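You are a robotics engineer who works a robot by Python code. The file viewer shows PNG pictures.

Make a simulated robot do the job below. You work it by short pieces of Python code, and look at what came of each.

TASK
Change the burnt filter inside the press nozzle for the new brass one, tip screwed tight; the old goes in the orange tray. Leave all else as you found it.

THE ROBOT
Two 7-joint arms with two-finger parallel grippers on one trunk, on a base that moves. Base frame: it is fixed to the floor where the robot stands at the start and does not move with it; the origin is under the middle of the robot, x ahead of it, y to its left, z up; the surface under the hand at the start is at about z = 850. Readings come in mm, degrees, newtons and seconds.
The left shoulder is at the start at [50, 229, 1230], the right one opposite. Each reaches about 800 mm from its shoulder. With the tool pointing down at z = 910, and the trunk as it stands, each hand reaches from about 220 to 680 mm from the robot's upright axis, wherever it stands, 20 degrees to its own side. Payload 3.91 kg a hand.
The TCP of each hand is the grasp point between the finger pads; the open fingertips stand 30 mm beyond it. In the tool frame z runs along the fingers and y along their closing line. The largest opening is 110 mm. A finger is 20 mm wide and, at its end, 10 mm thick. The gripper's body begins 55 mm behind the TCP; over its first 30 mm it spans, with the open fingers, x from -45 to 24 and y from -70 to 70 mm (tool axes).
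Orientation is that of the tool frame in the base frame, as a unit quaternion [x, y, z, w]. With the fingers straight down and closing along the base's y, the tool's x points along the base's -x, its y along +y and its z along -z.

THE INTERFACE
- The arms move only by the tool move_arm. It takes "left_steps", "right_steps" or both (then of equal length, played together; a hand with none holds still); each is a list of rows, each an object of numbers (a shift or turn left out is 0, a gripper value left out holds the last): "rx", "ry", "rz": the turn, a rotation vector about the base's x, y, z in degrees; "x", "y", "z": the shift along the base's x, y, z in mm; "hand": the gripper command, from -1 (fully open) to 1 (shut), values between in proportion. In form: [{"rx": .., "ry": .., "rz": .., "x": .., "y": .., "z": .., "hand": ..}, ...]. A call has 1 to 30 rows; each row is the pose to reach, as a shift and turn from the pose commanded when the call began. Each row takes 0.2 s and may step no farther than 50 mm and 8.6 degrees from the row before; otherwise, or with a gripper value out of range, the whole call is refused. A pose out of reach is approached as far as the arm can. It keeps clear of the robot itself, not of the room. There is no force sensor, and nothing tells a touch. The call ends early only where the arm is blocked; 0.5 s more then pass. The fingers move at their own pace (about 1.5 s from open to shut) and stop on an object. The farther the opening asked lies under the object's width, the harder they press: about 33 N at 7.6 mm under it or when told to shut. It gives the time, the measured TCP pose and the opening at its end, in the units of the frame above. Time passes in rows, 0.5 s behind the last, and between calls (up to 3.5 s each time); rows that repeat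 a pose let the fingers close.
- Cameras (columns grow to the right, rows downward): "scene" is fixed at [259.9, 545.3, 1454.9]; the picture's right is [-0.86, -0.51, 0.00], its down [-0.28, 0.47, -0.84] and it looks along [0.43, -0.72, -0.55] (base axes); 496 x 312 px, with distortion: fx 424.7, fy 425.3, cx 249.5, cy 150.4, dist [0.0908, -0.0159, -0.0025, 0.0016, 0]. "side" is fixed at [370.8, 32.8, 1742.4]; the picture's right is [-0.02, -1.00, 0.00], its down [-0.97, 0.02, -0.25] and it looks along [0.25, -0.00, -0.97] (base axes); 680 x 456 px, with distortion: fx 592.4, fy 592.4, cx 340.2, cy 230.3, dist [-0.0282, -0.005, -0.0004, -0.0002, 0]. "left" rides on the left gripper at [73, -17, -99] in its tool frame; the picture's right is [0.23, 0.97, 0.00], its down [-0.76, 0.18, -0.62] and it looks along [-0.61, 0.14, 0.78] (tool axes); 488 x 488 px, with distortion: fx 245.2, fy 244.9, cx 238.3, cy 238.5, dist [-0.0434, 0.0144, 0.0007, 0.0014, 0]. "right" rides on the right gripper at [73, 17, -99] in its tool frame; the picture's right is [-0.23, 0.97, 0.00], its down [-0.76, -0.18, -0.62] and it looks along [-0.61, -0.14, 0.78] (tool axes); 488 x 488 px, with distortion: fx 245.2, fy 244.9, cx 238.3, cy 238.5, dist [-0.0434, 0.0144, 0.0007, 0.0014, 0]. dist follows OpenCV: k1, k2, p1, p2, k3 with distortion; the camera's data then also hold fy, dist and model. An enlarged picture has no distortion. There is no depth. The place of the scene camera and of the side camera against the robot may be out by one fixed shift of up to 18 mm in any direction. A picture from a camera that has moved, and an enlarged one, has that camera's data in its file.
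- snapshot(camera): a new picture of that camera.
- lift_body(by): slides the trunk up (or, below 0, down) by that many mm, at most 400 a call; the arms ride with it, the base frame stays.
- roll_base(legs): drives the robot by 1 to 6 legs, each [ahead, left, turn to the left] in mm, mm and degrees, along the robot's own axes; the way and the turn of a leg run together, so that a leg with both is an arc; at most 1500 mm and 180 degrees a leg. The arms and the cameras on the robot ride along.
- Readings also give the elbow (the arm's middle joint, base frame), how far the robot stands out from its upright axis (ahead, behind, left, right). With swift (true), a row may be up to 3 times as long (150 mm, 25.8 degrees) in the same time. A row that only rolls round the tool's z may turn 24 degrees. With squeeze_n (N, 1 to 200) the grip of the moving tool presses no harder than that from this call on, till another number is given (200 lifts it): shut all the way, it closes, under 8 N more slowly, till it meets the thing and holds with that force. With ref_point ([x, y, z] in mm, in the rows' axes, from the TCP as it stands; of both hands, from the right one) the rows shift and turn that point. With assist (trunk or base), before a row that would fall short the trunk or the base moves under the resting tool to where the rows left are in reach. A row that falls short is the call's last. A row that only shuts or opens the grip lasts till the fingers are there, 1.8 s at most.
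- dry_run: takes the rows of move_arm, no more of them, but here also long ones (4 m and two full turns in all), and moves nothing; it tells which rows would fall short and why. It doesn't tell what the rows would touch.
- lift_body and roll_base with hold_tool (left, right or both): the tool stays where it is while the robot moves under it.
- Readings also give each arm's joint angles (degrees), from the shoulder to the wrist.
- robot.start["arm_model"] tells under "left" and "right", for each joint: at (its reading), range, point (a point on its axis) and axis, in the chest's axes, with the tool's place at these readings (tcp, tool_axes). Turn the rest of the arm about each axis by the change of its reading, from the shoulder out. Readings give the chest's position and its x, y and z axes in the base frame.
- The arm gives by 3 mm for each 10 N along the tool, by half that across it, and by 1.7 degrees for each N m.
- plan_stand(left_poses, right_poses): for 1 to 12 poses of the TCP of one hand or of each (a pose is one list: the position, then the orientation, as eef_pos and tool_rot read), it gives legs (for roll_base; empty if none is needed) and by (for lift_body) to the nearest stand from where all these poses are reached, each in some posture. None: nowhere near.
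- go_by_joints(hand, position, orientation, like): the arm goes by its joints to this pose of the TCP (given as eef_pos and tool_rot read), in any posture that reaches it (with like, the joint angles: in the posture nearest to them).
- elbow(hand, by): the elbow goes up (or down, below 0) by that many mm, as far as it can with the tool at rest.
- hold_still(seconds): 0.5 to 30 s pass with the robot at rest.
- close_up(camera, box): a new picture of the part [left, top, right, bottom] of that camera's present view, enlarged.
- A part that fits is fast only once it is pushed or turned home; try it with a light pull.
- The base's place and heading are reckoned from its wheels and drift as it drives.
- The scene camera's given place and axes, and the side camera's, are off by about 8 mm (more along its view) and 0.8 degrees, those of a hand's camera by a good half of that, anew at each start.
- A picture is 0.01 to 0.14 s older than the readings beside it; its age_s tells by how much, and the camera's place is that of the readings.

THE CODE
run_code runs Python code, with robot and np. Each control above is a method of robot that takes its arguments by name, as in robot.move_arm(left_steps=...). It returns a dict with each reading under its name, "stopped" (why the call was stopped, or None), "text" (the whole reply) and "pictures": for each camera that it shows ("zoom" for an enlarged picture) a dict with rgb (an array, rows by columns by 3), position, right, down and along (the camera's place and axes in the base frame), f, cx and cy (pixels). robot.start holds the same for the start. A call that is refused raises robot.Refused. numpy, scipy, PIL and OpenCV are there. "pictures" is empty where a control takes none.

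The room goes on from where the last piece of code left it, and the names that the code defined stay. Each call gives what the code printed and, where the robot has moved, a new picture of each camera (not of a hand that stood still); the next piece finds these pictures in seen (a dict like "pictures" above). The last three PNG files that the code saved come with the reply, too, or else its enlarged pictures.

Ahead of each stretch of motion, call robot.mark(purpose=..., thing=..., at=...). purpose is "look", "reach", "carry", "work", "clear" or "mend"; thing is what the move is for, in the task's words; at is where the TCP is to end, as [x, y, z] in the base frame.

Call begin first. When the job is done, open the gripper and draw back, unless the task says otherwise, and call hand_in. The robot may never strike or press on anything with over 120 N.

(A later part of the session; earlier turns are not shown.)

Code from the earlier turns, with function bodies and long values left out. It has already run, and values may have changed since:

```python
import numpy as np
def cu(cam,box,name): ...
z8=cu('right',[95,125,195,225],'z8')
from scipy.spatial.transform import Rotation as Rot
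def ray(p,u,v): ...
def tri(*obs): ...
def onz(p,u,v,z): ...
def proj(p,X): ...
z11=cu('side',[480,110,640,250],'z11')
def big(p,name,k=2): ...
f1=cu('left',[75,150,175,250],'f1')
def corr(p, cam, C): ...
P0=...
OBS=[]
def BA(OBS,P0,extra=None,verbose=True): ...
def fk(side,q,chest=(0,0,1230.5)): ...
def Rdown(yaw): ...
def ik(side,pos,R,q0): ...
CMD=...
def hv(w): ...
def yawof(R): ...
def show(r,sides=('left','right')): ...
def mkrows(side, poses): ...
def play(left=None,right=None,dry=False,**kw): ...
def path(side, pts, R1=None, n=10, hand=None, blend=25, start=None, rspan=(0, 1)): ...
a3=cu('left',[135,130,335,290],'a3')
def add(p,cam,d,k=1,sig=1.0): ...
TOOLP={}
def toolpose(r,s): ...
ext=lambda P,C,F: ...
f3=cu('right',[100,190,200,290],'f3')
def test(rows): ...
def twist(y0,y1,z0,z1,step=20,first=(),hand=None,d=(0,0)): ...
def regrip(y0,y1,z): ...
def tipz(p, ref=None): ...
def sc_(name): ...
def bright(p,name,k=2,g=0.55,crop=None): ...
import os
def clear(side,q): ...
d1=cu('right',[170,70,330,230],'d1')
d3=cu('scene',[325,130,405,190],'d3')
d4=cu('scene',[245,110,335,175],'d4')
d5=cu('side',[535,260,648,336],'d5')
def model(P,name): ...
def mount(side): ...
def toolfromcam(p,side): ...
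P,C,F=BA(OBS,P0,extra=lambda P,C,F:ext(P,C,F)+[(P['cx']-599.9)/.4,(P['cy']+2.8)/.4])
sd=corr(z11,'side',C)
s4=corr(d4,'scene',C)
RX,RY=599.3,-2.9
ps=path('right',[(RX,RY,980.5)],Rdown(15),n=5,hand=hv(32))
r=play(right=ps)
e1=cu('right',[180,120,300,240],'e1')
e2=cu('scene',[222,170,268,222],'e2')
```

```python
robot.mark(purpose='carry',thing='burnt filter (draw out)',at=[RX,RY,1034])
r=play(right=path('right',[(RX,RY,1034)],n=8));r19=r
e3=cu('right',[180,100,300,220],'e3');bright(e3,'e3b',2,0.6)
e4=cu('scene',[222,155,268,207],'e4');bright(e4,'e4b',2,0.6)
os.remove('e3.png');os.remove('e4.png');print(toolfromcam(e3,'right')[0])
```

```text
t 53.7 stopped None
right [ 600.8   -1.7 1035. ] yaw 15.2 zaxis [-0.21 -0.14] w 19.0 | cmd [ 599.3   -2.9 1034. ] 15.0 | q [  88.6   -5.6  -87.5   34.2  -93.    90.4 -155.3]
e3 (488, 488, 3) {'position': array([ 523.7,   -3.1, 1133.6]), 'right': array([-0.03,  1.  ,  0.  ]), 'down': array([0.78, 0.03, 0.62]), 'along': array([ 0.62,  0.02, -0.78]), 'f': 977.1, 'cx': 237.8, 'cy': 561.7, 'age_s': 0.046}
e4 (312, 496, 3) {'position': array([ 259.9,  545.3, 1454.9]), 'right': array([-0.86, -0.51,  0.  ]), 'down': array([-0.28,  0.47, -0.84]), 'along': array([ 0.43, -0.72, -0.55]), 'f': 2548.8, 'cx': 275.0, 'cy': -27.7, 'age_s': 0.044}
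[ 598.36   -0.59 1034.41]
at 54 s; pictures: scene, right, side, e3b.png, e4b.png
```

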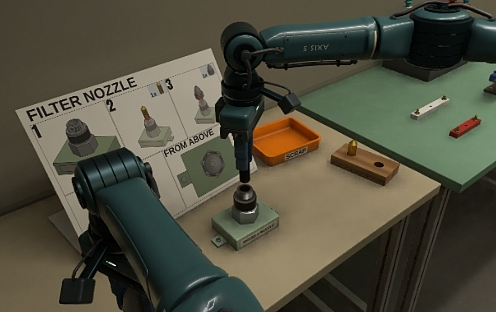

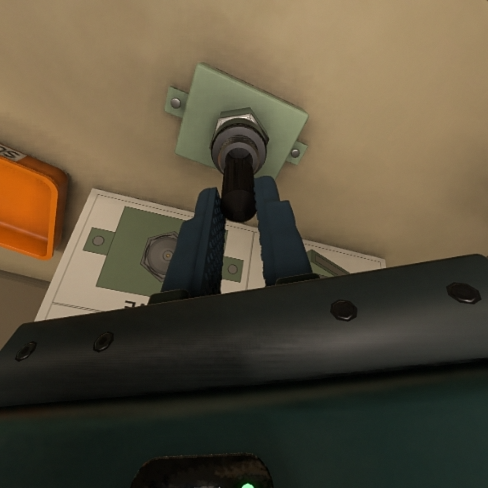

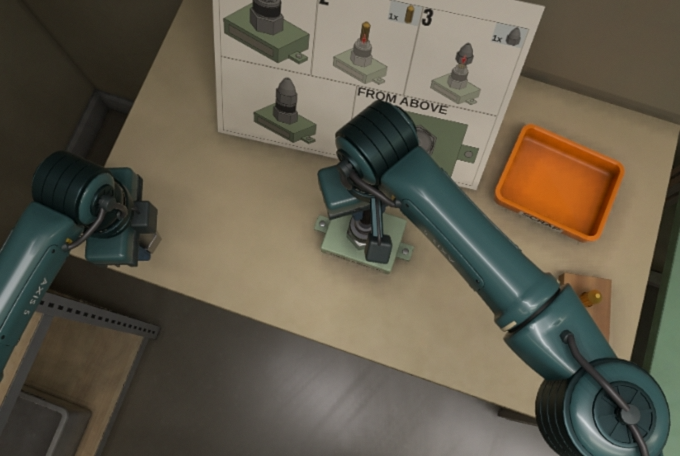

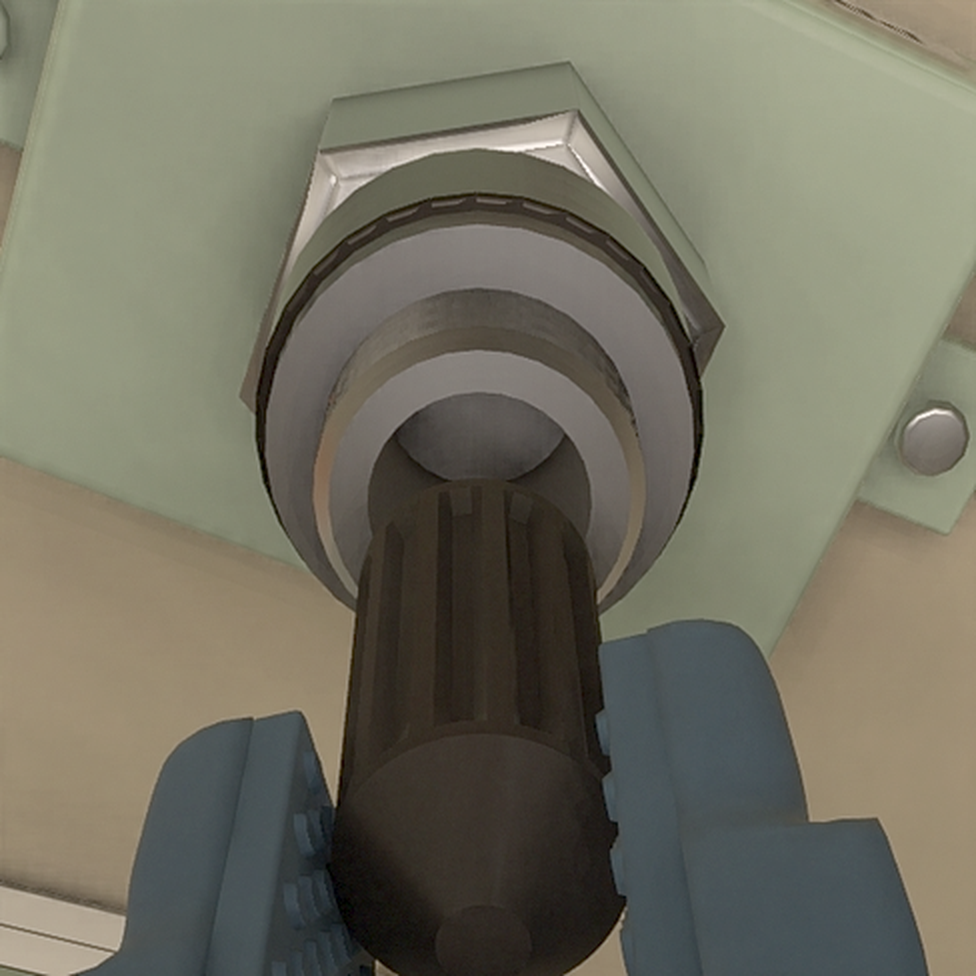

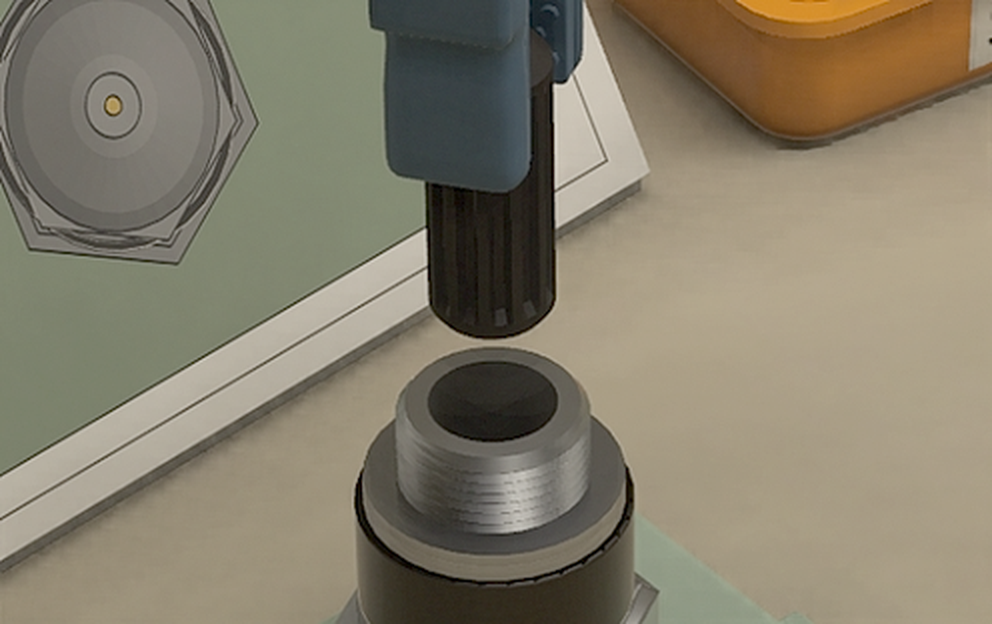

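```python
q0=np.array(r19['right_joint angles'])
for pos,y in(((643,-303,922),-25),((496,-325,925),0),((496,-325,960),15)):
    q,e=ik('right',np.array(pos),Rdown(y),q0);print(pos,q,e,fk('right',q)[2][3])
pr=path('right',[(622,-170,1030),(643,-303,1005),(643,-303,922)],Rdown(-22),n=15,blend=60,rspan=(0,.8))
play(right=pr,dry=True)
```

```text
(643, -303, 922) [  78.29   15.38  -87.21   17.1   -93.01   79.12 -153.27] 6.36724304752086e-05 [ 348.11 -291.94 1169.74]
(496, -325, 925) [  76.94   54.34  -92.1    86.85  -97.04   76.93 -146.54] 0.00015618119355060016 [ 241.72 -469.26 1185.29]
(496, -325, 960) [  80.46   55.58  -90.97   88.99  -95.28   81.08 -161.14] 0.00014428179066094038 [ 239.03 -473.46 1198.41]
every row is in reach
at 54 s; pictures: scene, side
```

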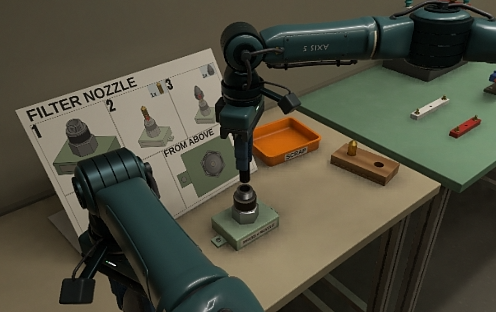

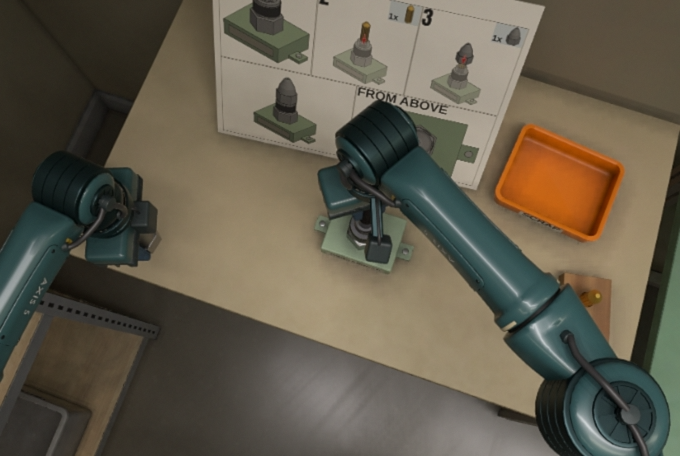

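```python
pr=path('right',[(622,-170,1030),(642,-302,1005),(642,-302,921.5)],Rdown(-22),n=15,blend=60,rspan=(0,.8))
robot.mark(purpose='carry',thing='burnt filter (into the orange tray)',at=[642,-302,921.5])
r=play(right=pr);r20=r
g1=cu('scene',[250,110,330,175],'g1');bright(g1,'g1b',2,0.7)
g2=cu('right',[160,90,320,250],'g2');os.remove('g1.png')
```

```text
t 57.0 stopped None
right [ 641.3 -301.8  921. ] yaw -22.0 zaxis [ 0.09 -0.13] w 19.0 | cmd [ 642.  -302.   921.5] -22.0 | q [  78.1   17.4  -87.4   21.5  -93.3   78.9 -153.8]
g1 (312, 496, 3) {'position': array([ 259.9,  545.3, 1454.9]), 'right': array([-0.86, -0.51,  0.  ]), 'down': array([-0.28,  0.47, -0.84]), 'along': array([ 0.43, -0.72, -0.55]), 'f': 2039.7, 'cx': 54.3, 'cy': 193.3, 'age_s': 0.018}
g2 (488, 488, 3) {'position': array([ 579.1, -257.3, 1020. ]), 'right': array([0.58, 0.82, 0.  ]), 'down': array([ 0.64, -0.45,  0.63]), 'along': array([ 0.51, -0.36, -0.78]), 'f': 733.0, 'cx': 239.4, 'cy': 453.5, 'age_s': 0.02}
at 57 s; pictures: scene, right, side, g1b.png, g2.png
```

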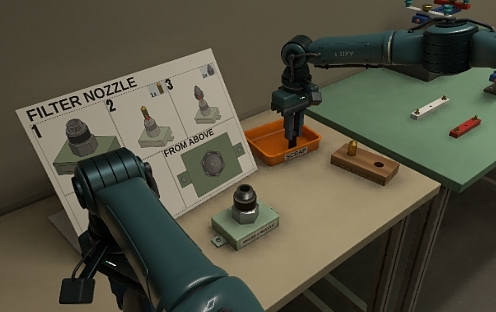

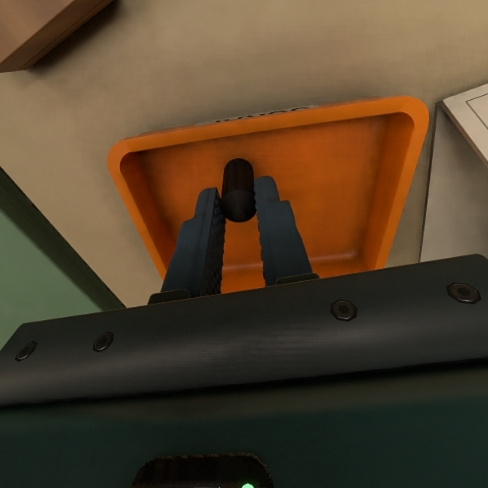

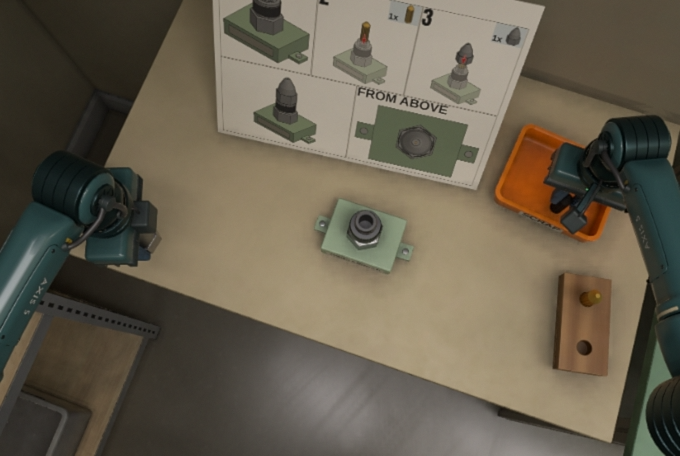

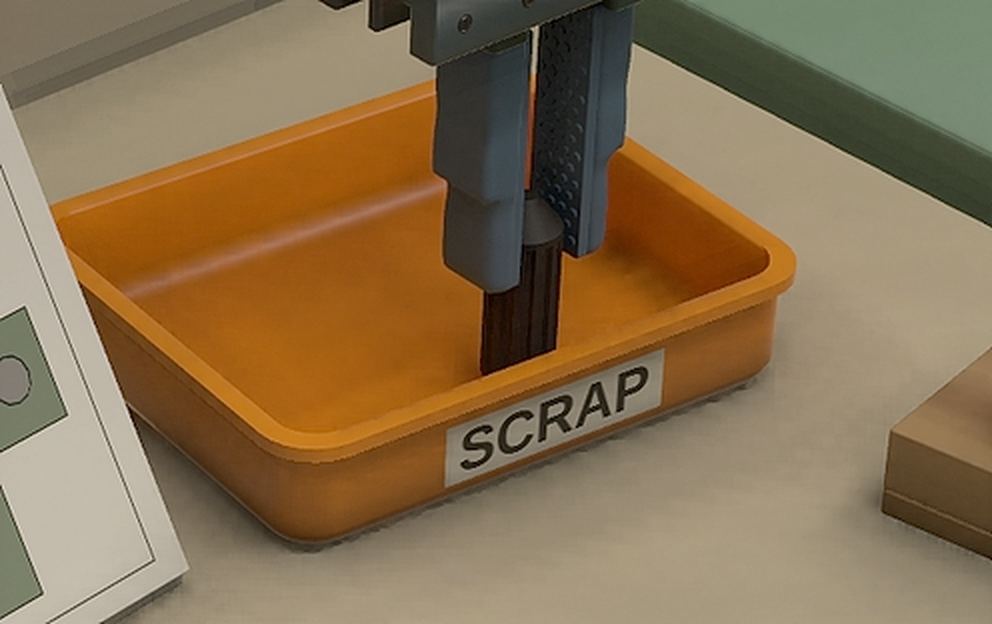

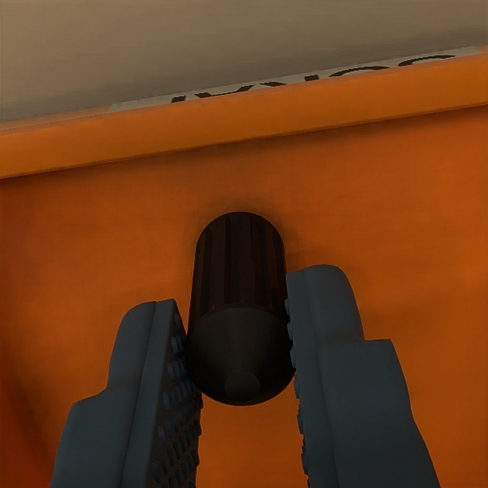

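```python
robot.mark(purpose='clear',thing='burnt filter (let go in the tray)',at=[642,-302,920])
R=CMD['right']['R']
r=play(right=[(np.array([642,-302,920.]),R,None),(np.array([642,-302,920.]),R,hv(42))])
robot.mark(purpose='reach',thing='new brass filter',at=[495.9,-324.8,955])
r=play(right=path('right',[(641,-302,985),(495.9,-324.8,985),(495.9,-324.8,955)],Rdown(12),n=11,blend=30,rspan=(.15,.9)));r21=r
g3=cu('right',[170,100,310,240],'g3');bright(g3,'g3b',2,0.7)
g4=cu('scene',[325,110,405,190],'g4');bright(g4,'g4b',2,0.7)
os.remove('g3.png');os.remove('g4.png');print(toolfromcam(g3,'right')[0])
```

```text
t 57.9 stopped None
right [ 640.8 -302.2  920.4] yaw -22.0 zaxis [ 0.09 -0.13] w 41.9 | cmd [ 642. -302.  920.] -22.0 | q [  78.    17.3  -87.4   21.3  -93.3   78.8 -153.9]
t 60.6 stopped None
right [ 495.6 -324.3  956.6] yaw 11.7 zaxis [0. 0.] w 41.9 | cmd [ 495.9 -324.8  955. ] 12.0 | q [  78.5   55.5  -89.    89.   -96.4   81.3 -157.8]
g3 (488, 488, 3) {'position': array([ 419.8, -322.2, 1054. ]), 'right': array([0.02, 1.  , 0.  ]), 'down': array([ 0.78, -0.02,  0.62]), 'along': array([ 0.62, -0.01, -0.78]), 'f': 838.6, 'cx': 238.7, 'cy': 482.7, 'age_s': 0.044}
g4 (312, 496, 3) {'position': array([ 259.9,  545.3, 1454.9]), 'right': array([-0.86, -0.51,  0.  ]), 'down': array([-0.28,  0.47, -0.84]), 'along': array([ 0.43, -0.72, -0.55]), 'f': 1663.3, 'cx': -199.7, 'cy': 157.0, 'age_s': 0.042}
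[ 494.86 -323.96  955.1 ]
at 61 s; pictures: scene, right, side, g3b.png, g4b.png
```

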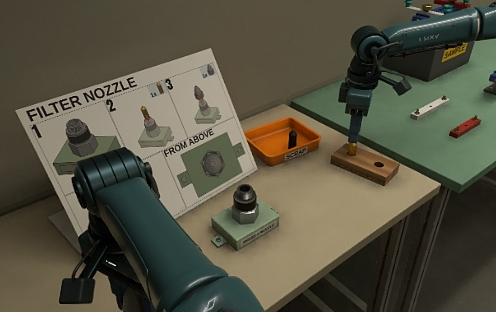

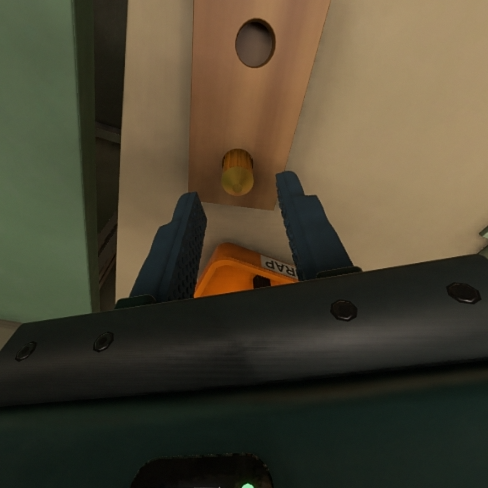

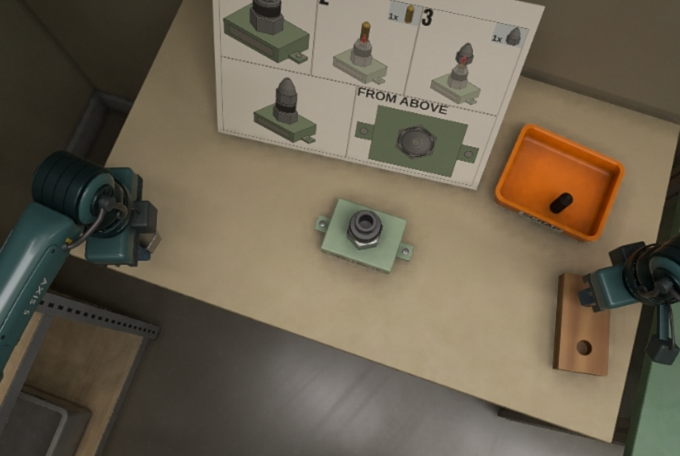

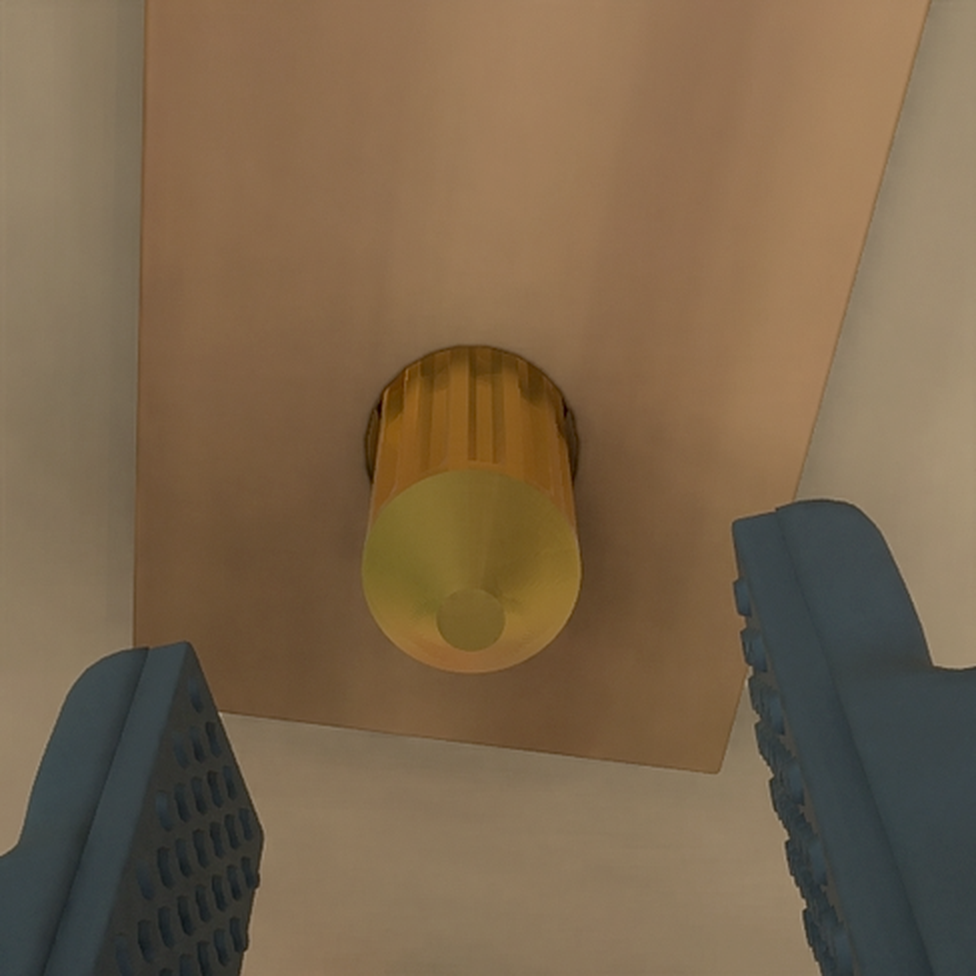

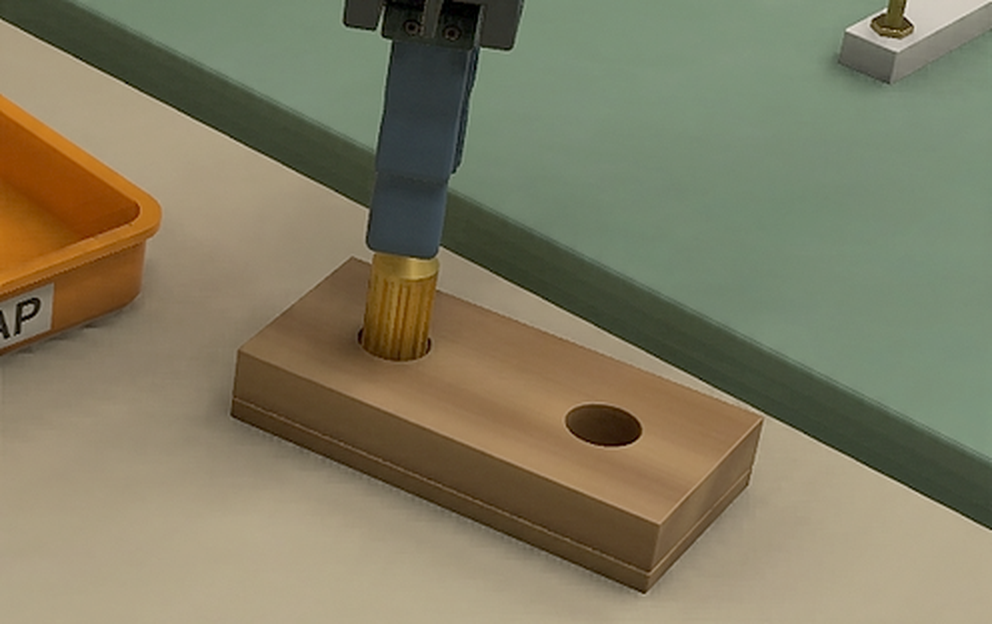

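```python
print(onz(corr(g3,'right',C),235.25,309.75,914.4),onz(corr(d1,'right',C),212.25,358.75,970.3))
robot.mark(purpose='reach',thing='new brass filter',at=[496,-325.6,924.3])
ps=path('right',[(496,-325.6,924.3)],Rdown(12),n=5,hand=hv(32))
ps.append((ps[-1][0],ps[-1][1],1.0))
r=play(right=ps);r22=r
g5=cu('right',[180,120,300,240],'g5');bright(g5,'g5b',2,0.7)
g6=cu('scene',[325,125,385,177],'g6');bright(g6,'g6b',2,0.7)
os.remove('g5.png');os.remove('g6.png');print(toolfromcam(g5,'right')[0])
```

```text
[ 494.38 -324.95  914.4 ] [599.46  -2.51 970.3 ]
t 62.5 stopped None
right [ 496.7 -324.5  923.5] yaw 11.9 zaxis [0. 0.] w 18.6 | cmd [ 496.  -325.6  924.3] 12.0 | q [  75.3   54.3  -90.    86.8  -98.    77.7 -158.7]
g5 (488, 488, 3) {'position': array([ 419.4, -322.3, 1022.6]), 'right': array([0.02, 1.  , 0.  ]), 'down': array([ 0.78, -0.02,  0.62]), 'along': array([ 0.62, -0.01, -0.78]), 'f': 982.6, 'cx': 237.6, 'cy': 481.7, 'age_s': 0.032}
g6 (312, 496, 3) {'position': array([ 259.9,  545.3, 1454.9]), 'right': array([-0.86, -0.51,  0.  ]), 'down': array([-0.28,  0.47, -0.84]), 'along': array([ 0.43, -0.72, -0.55]), 'f': 2556.9, 'cx': -382.2, 'cy': 152.0, 'age_s': 0.03}
[ 494.33 -323.8   923.59]
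at 63 s; pictures: scene, right, side, g5b.png, g6b.png
```

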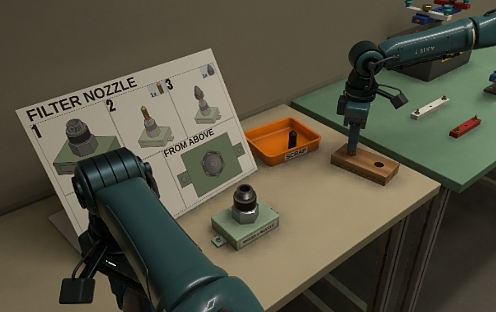

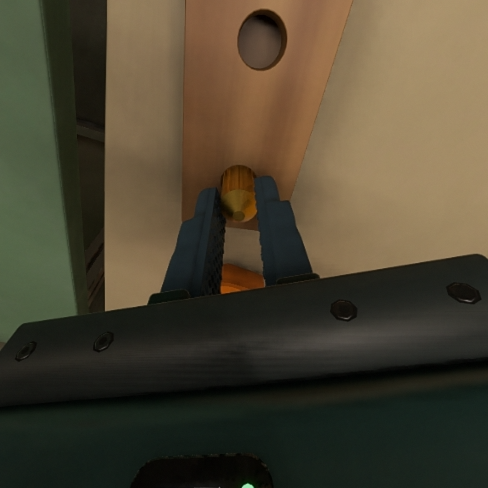

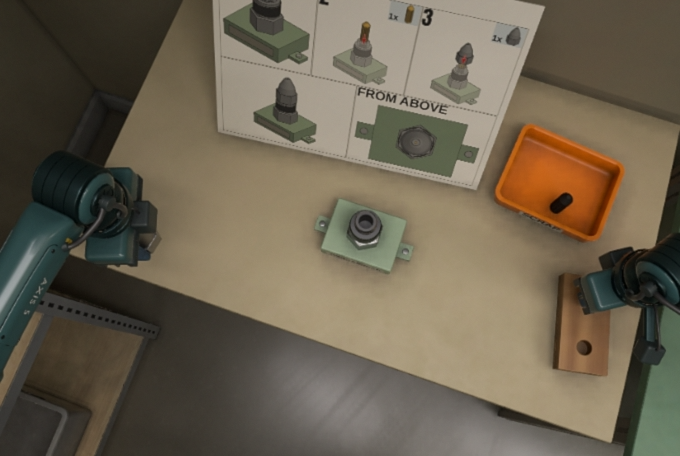

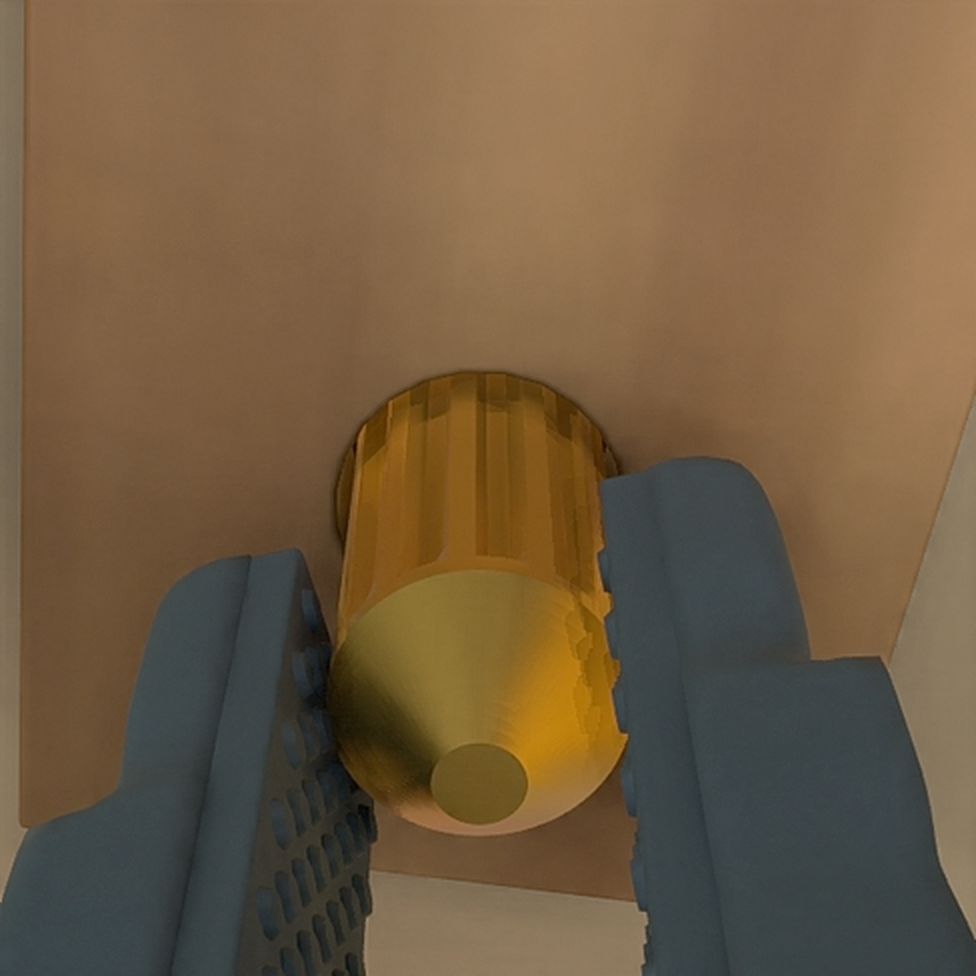

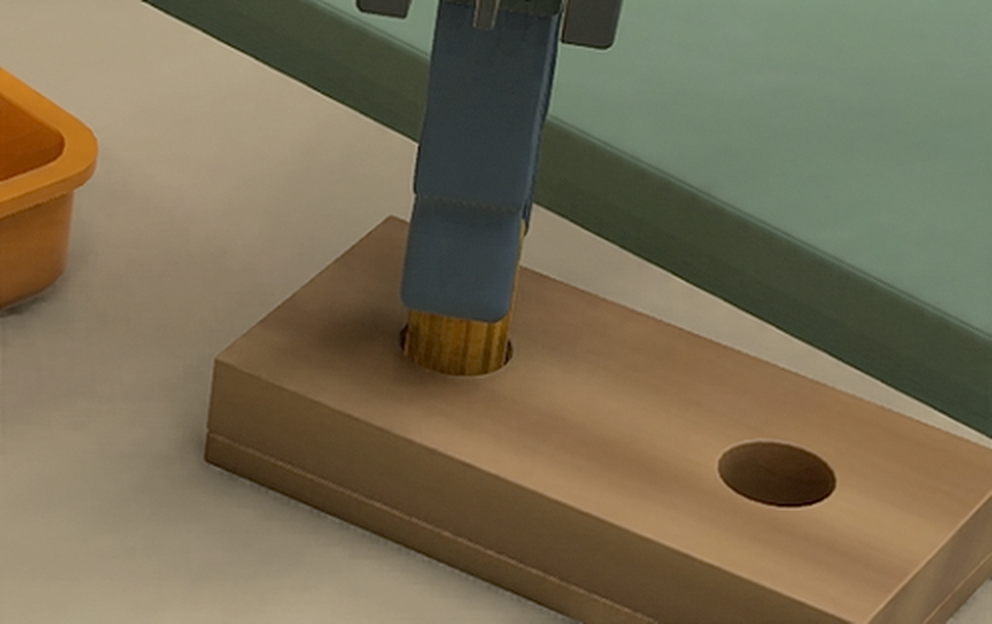

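```python
robot.mark(purpose='carry',thing='new brass filter',at=[RX,RY,1020])
pr=path('right',[(496,-325.6,1000),(560,-130,1052),(RX,RY,1052),(RX,RY,1020)],Rdown(15),n=17,blend=40,rspan=(.15,.8))
r=play(right=pr);r23=r
h1=cu('right',[180,100,300,220],'h1');bright(h1,'h1b',2,0.6)
h2=cu('scene',[222,155,268,207],'h2');bright(h2,'h2b',2,0.6)
os.remove('h1.png');os.remove('h2.png');print(toolfromcam(h1,'right')[0])
```

```text
t 66.4 stopped None
right [ 599.6   -2.8 1021.6] yaw 14.8 zaxis [-0.03  0.23] w 18.6 | cmd [ 599.3   -2.9 1020. ] 15.0 | q [  86.8   -5.4  -87.1   34.6  -94.3   89.2 -155. ]
h1 (488, 488, 3) {'position': array([ 522.8,   -3.9, 1118.7]), 'right': array([-0.03,  1.  ,  0.  ]), 'down': array([0.78, 0.02, 0.62]), 'along': array([ 0.62,  0.02, -0.78]), 'f': 977.1, 'cx': 237.8, 'cy': 561.7, 'age_s': 0.024}
h2 (312, 496, 3) {'position': array([ 259.9,  545.3, 1454.9]), 'right': array([-0.86, -0.51,  0.  ]), 'down': array([-0.28,  0.47, -0.84]), 'along': array([ 0.43, -0.72, -0.55]), 'f': 2548.8, 'cx': 275.0, 'cy': -27.7, 'age_s': 0.022}
[ 597.55   -1.31 1019.58]
at 66 s; pictures: scene, right, side, h1b.png, h2b.png
```

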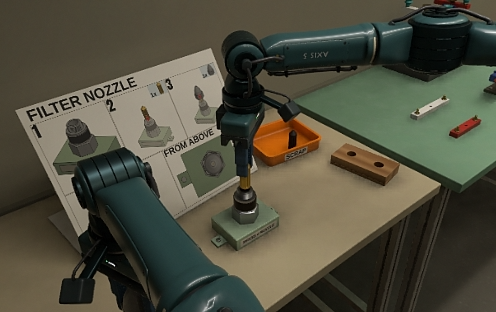

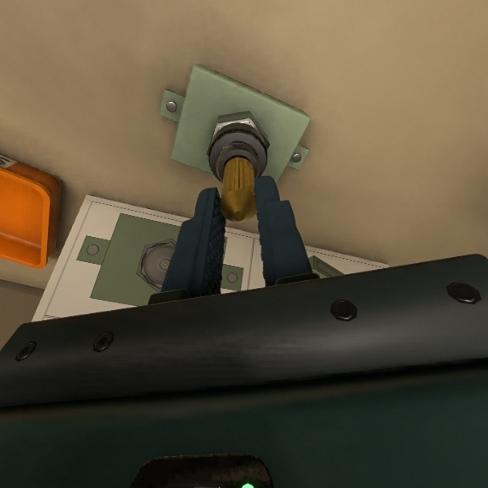

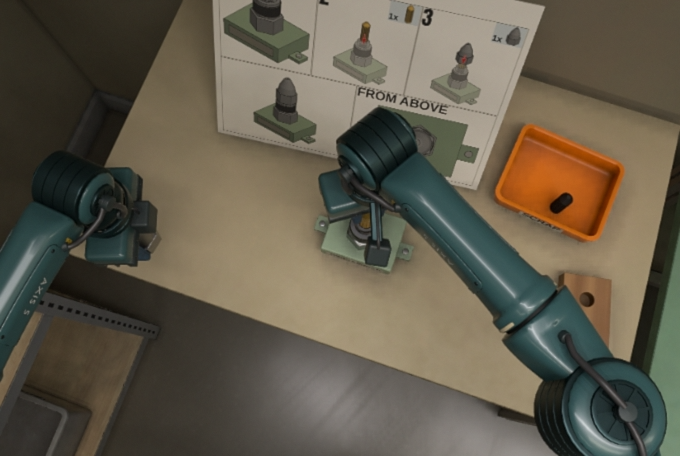

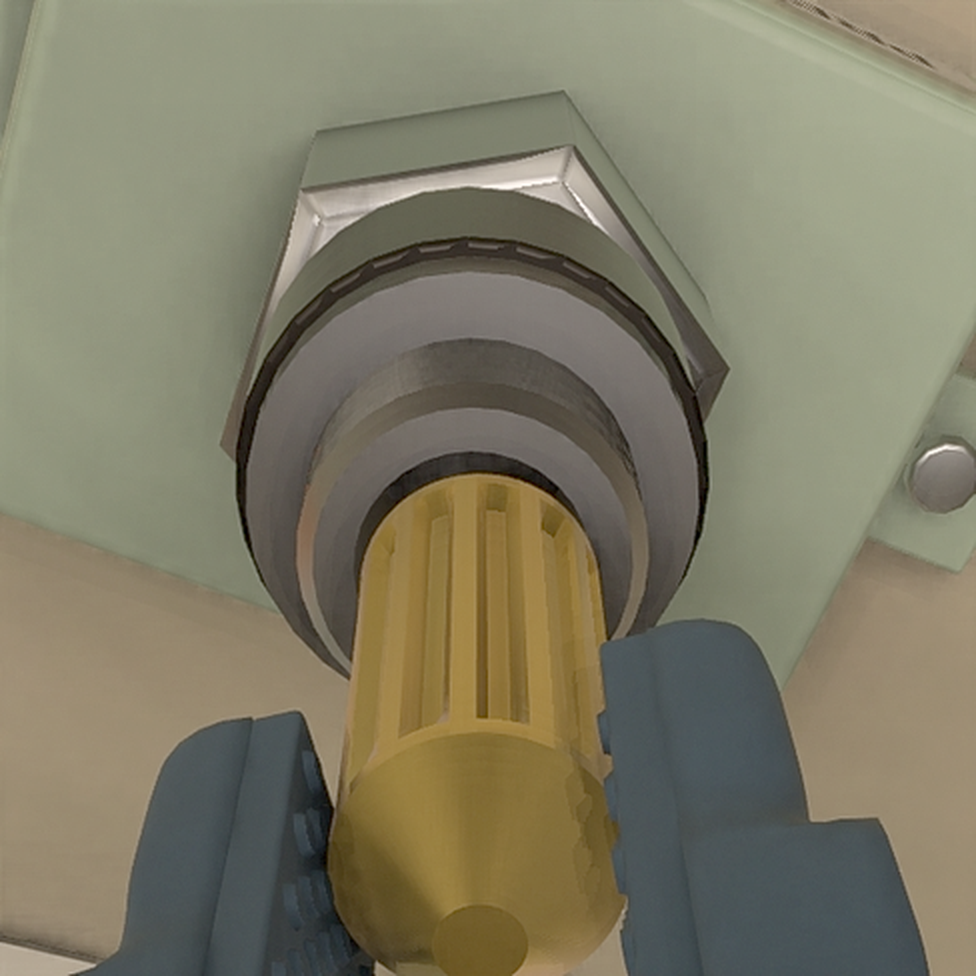

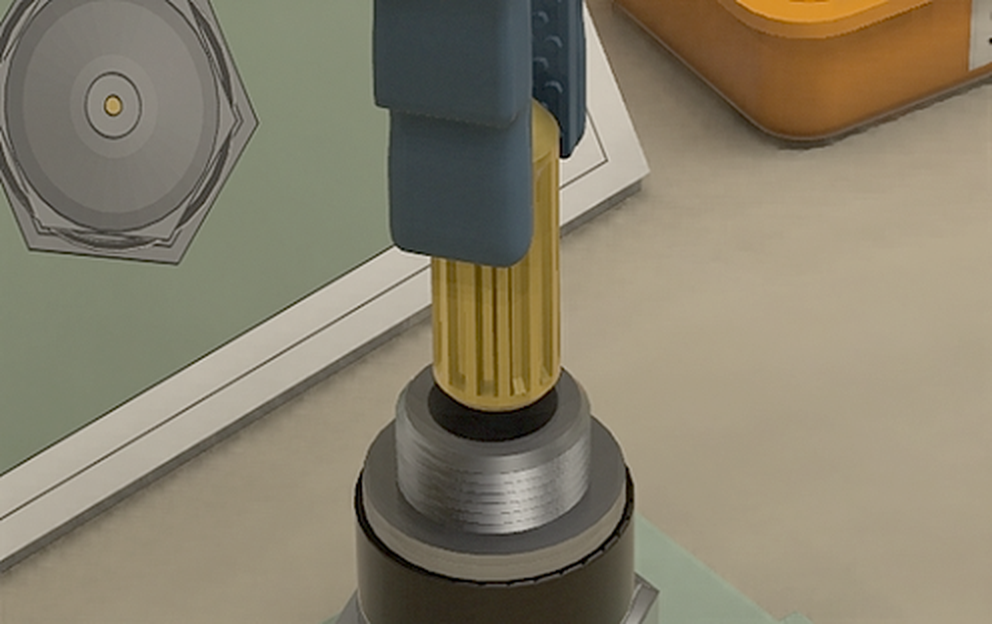

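```python
RX,RY=600.55,-3.6
robot.mark(purpose='carry',thing='new brass filter',at=[RX,RY,1016.5])
r=play(right=path('right',[(RX,RY,1016.5)],n=2));r24=r
h3=cu('right',[180,100,300,220],'h3');bright(h3,'h3b',2,0.6)
h4=cu('scene',[222,155,268,207],'h4');bright(h4,'h4b',2,0.6)
os.remove('h3.png');os.remove('h4.png');print(toolfromcam(h3,'right')[0])
```

```text
t 67.0 stopped None
right [ 599.8   -3.3 1017. ] yaw 14.9 zaxis [-0.03  0.23] w 18.6 | cmd [ 600.55   -3.6  1016.5 ] 15.0 | q [  86.5   -5.6  -87.2   33.9  -94.4   88.8 -155.4]
h3 (488, 488, 3) {'position': array([ 525.9,   -4.5, 1116.4]), 'right': array([-0.03,  1.  ,  0.  ]), 'down': array([0.78, 0.02, 0.62]), 'along': array([ 0.62,  0.02, -0.78]), 'f': 977.1, 'cx': 237.8, 'cy': 561.7, 'age_s': 0.042}
h4 (312, 496, 3) {'position': array([ 259.9,  545.3, 1454.9]), 'right': array([-0.86, -0.51,  0.  ]), 'down': array([-0.28,  0.47, -0.84]), 'along': array([ 0.43, -0.72, -0.55]), 'f': 2548.8, 'cx': 275.0, 'cy': -27.7, 'age_s': 0.04}
[ 600.47   -2.01 1017.14]
at 67 s; pictures: scene, right, side, h3b.png, h4b.png
```

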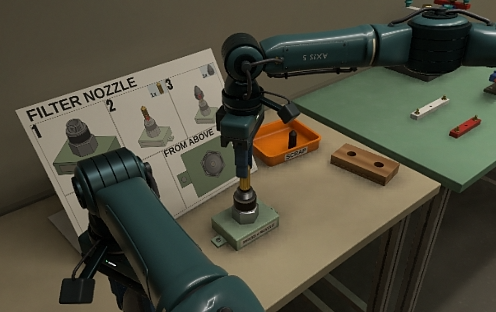

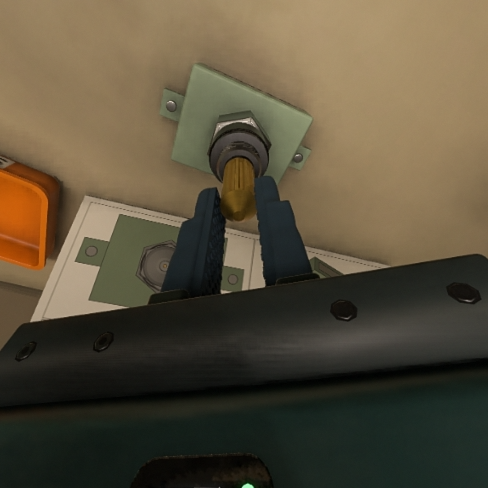

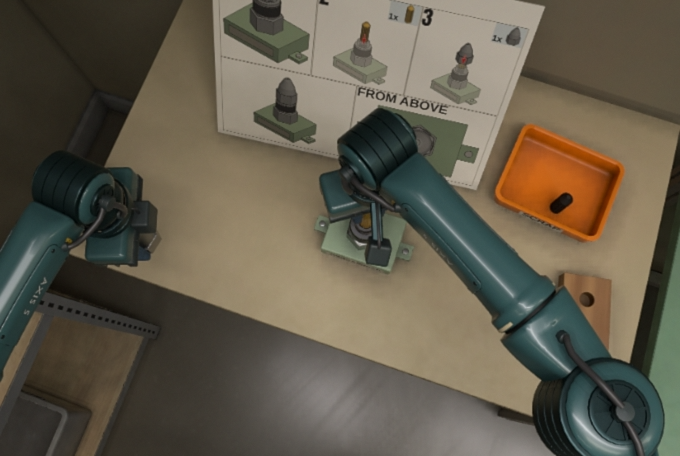

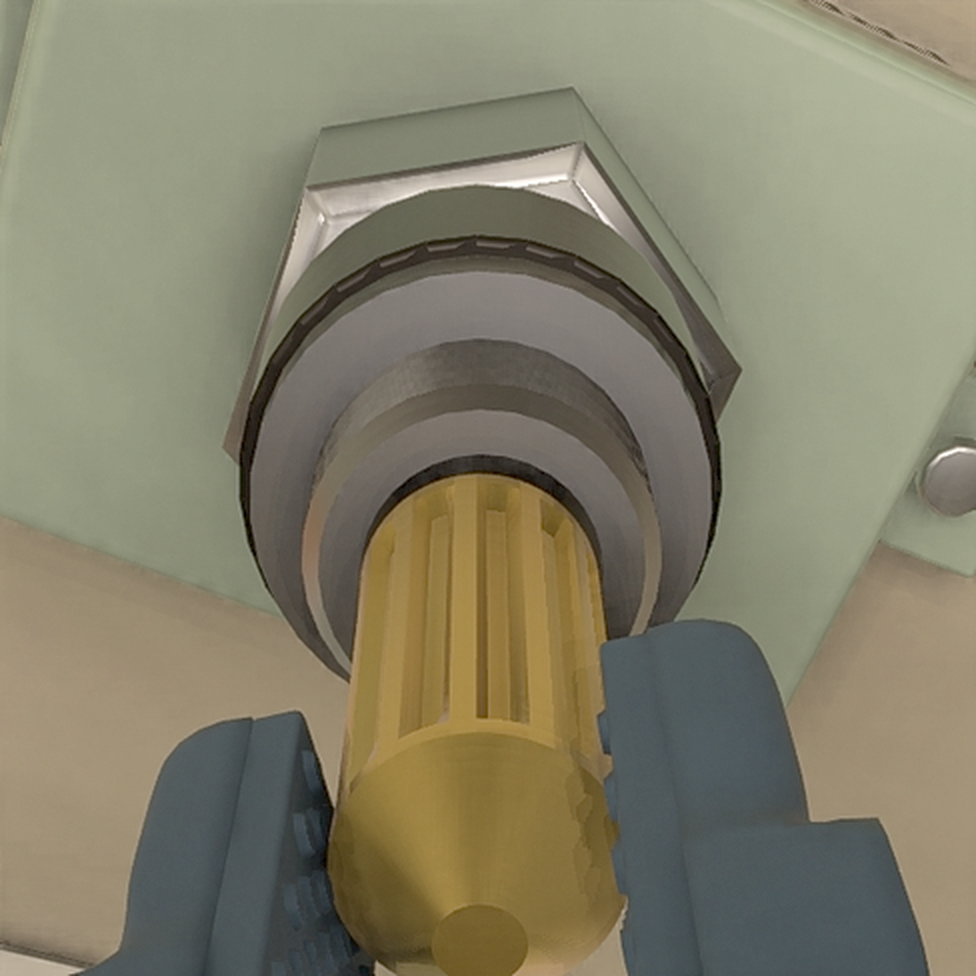

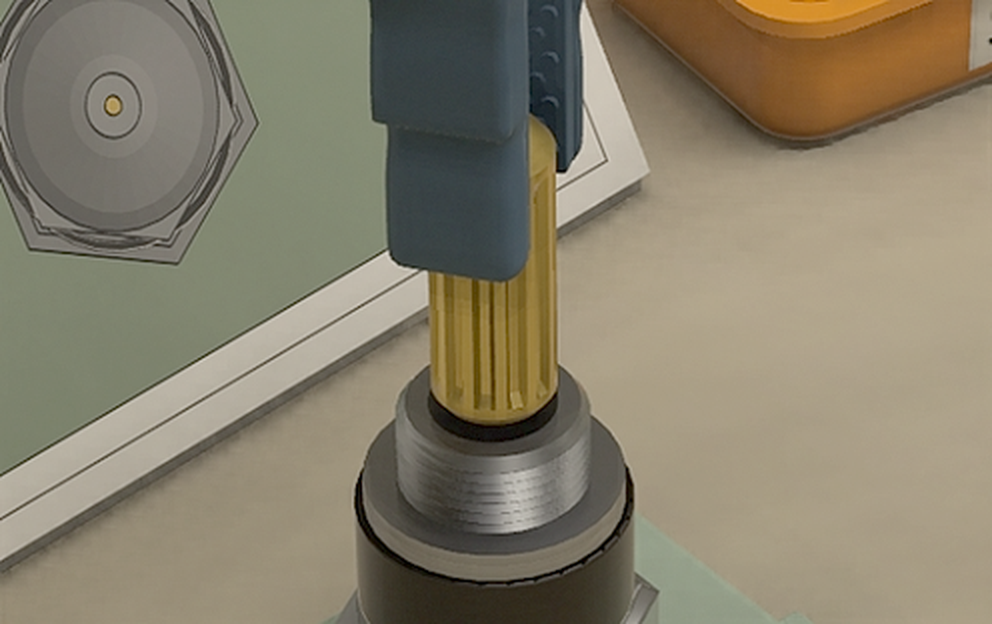

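```python
RX,RY=600.7,-3.6
robot.mark(purpose='carry',thing='new brass filter (into the bore)',at=[RX,RY,1006])
r=play(right=path('right',[(RX,RY,1006)],n=4));r25=r
h5=cu('right',[180,100,300,220],'h5')
h6=cu('scene',[222,155,268,207],'h6');bright(h6,'h6b',2,0.6)
os.remove('h6.png');print(toolfromcam(h5,'right')[0])
```

```text
t 68.0 stopped None
right [ 601.1   -3.5 1007.1] yaw 14.8 zaxis [-0.14  0.21] w 18.6 | cmd [ 600.7   -3.6 1006. ] 15.0 | q [  85.6   -6.1  -87.5   32.8  -94.6   87.9 -155.9]
h5 (488, 488, 3) {'position': array([ 523.8,   -3.6, 1106. ]), 'right': array([-0.03,  1.  ,  0.  ]), 'down': array([0.78, 0.02, 0.62]), 'along': array([ 0.62,  0.02, -0.78]), 'f': 977.1, 'cx': 237.8, 'cy': 561.7, 'age_s': 0.044}
h6 (312, 496, 3) {'position': array([ 259.9,  545.3, 1454.9]), 'right': array([-0.86, -0.51,  0.  ]), 'down': array([-0.28,  0.47, -0.84]), 'along': array([ 0.43, -0.72, -0.55]), 'f': 2548.8, 'cx': 275.0, 'cy': -27.7, 'age_s': 0.042}
[ 598.6    -1.14 1006.91]
at 68 s; pictures: scene, right, side, h5.png, h6b.png
```

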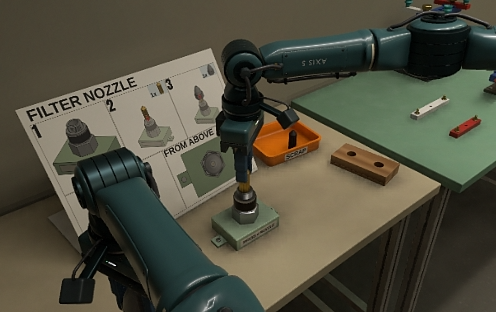

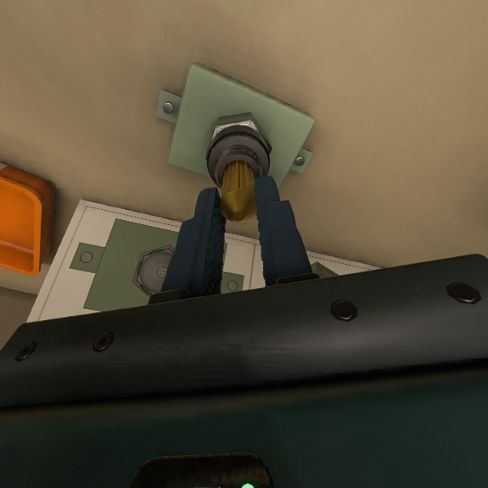

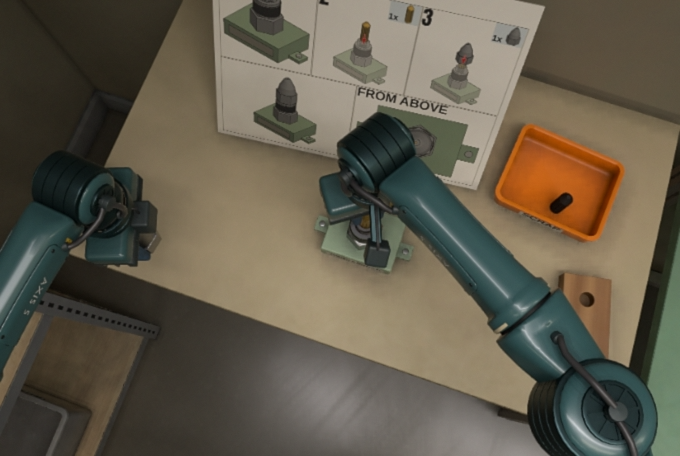

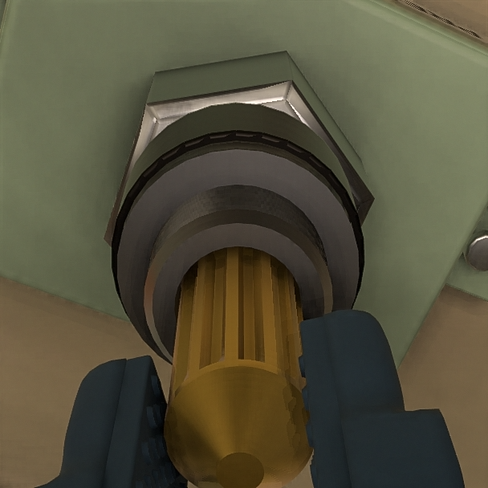

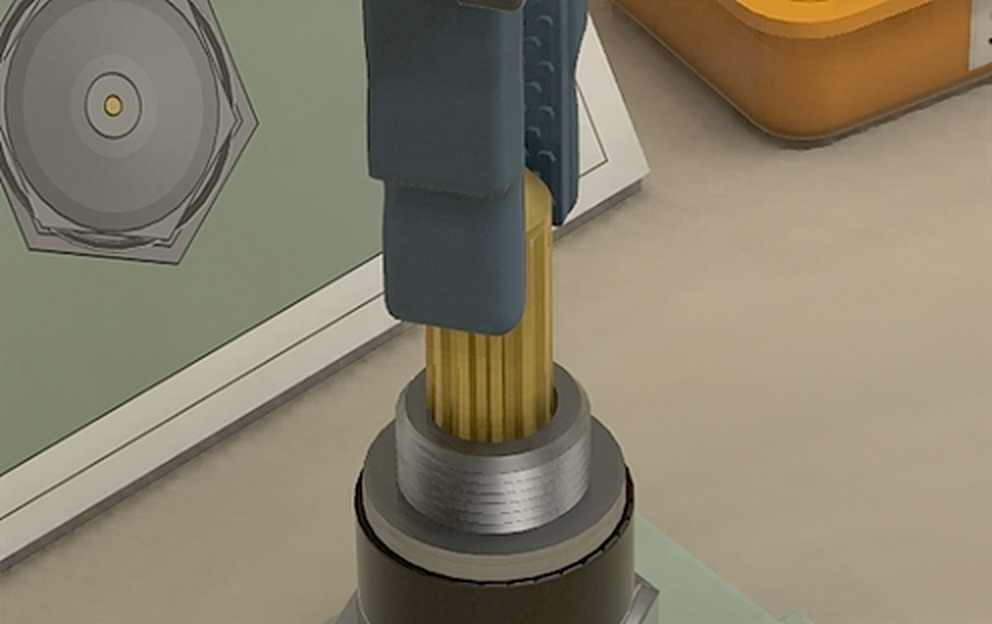

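```python
RX,RY=599.9,-3.4
robot.mark(purpose='work',thing='new brass filter (press home)',at=[RX,RY,978])
r=play(right=path('right',[(RX,RY,1000),(RX,RY,978)],n=7,blend=3));r26=r
h7=cu('right',[180,120,300,240],'h7');bright(h7,'h7b',2,0.6)
h8=cu('scene',[222,170,268,222],'h8');bright(h8,'h8b',2,0.6)
os.remove('h7.png');os.remove('h8.png');print(toolfromcam(h7,'right')[0])
```

```text
t 69.6 stopped None
right [600.6  -2.5 980.8] yaw 14.8 zaxis [-0.01  0.11] w 18.6 | cmd [599.9  -3.4 978. ] 15.0 | q [  83.2   -6.9  -88.5   31.2  -95.4   85.4 -156.6]
h7 (488, 488, 3) {'position': array([ 523.6,   -3.5, 1080.7]), 'right': array([-0.03,  1.  ,  0.  ]), 'down': array([0.78, 0.02, 0.62]), 'along': array([ 0.62,  0.02, -0.78]), 'f': 982.6, 'cx': 237.6, 'cy': 481.7, 'age_s': 0.015}
h8 (312, 496, 3) {'position': array([ 259.9,  545.3, 1454.9]), 'right': array([-0.86, -0.51,  0.  ]), 'down': array([-0.28,  0.47, -0.84]), 'along': array([ 0.43, -0.72, -0.55]), 'f': 2552.8, 'cx': 275.0, 'cy': -117.9, 'age_s': 0.046}
[598.53  -0.91 981.71]
at 70 s; pictures: scene, right, side, h7b.png, h8b.png
```

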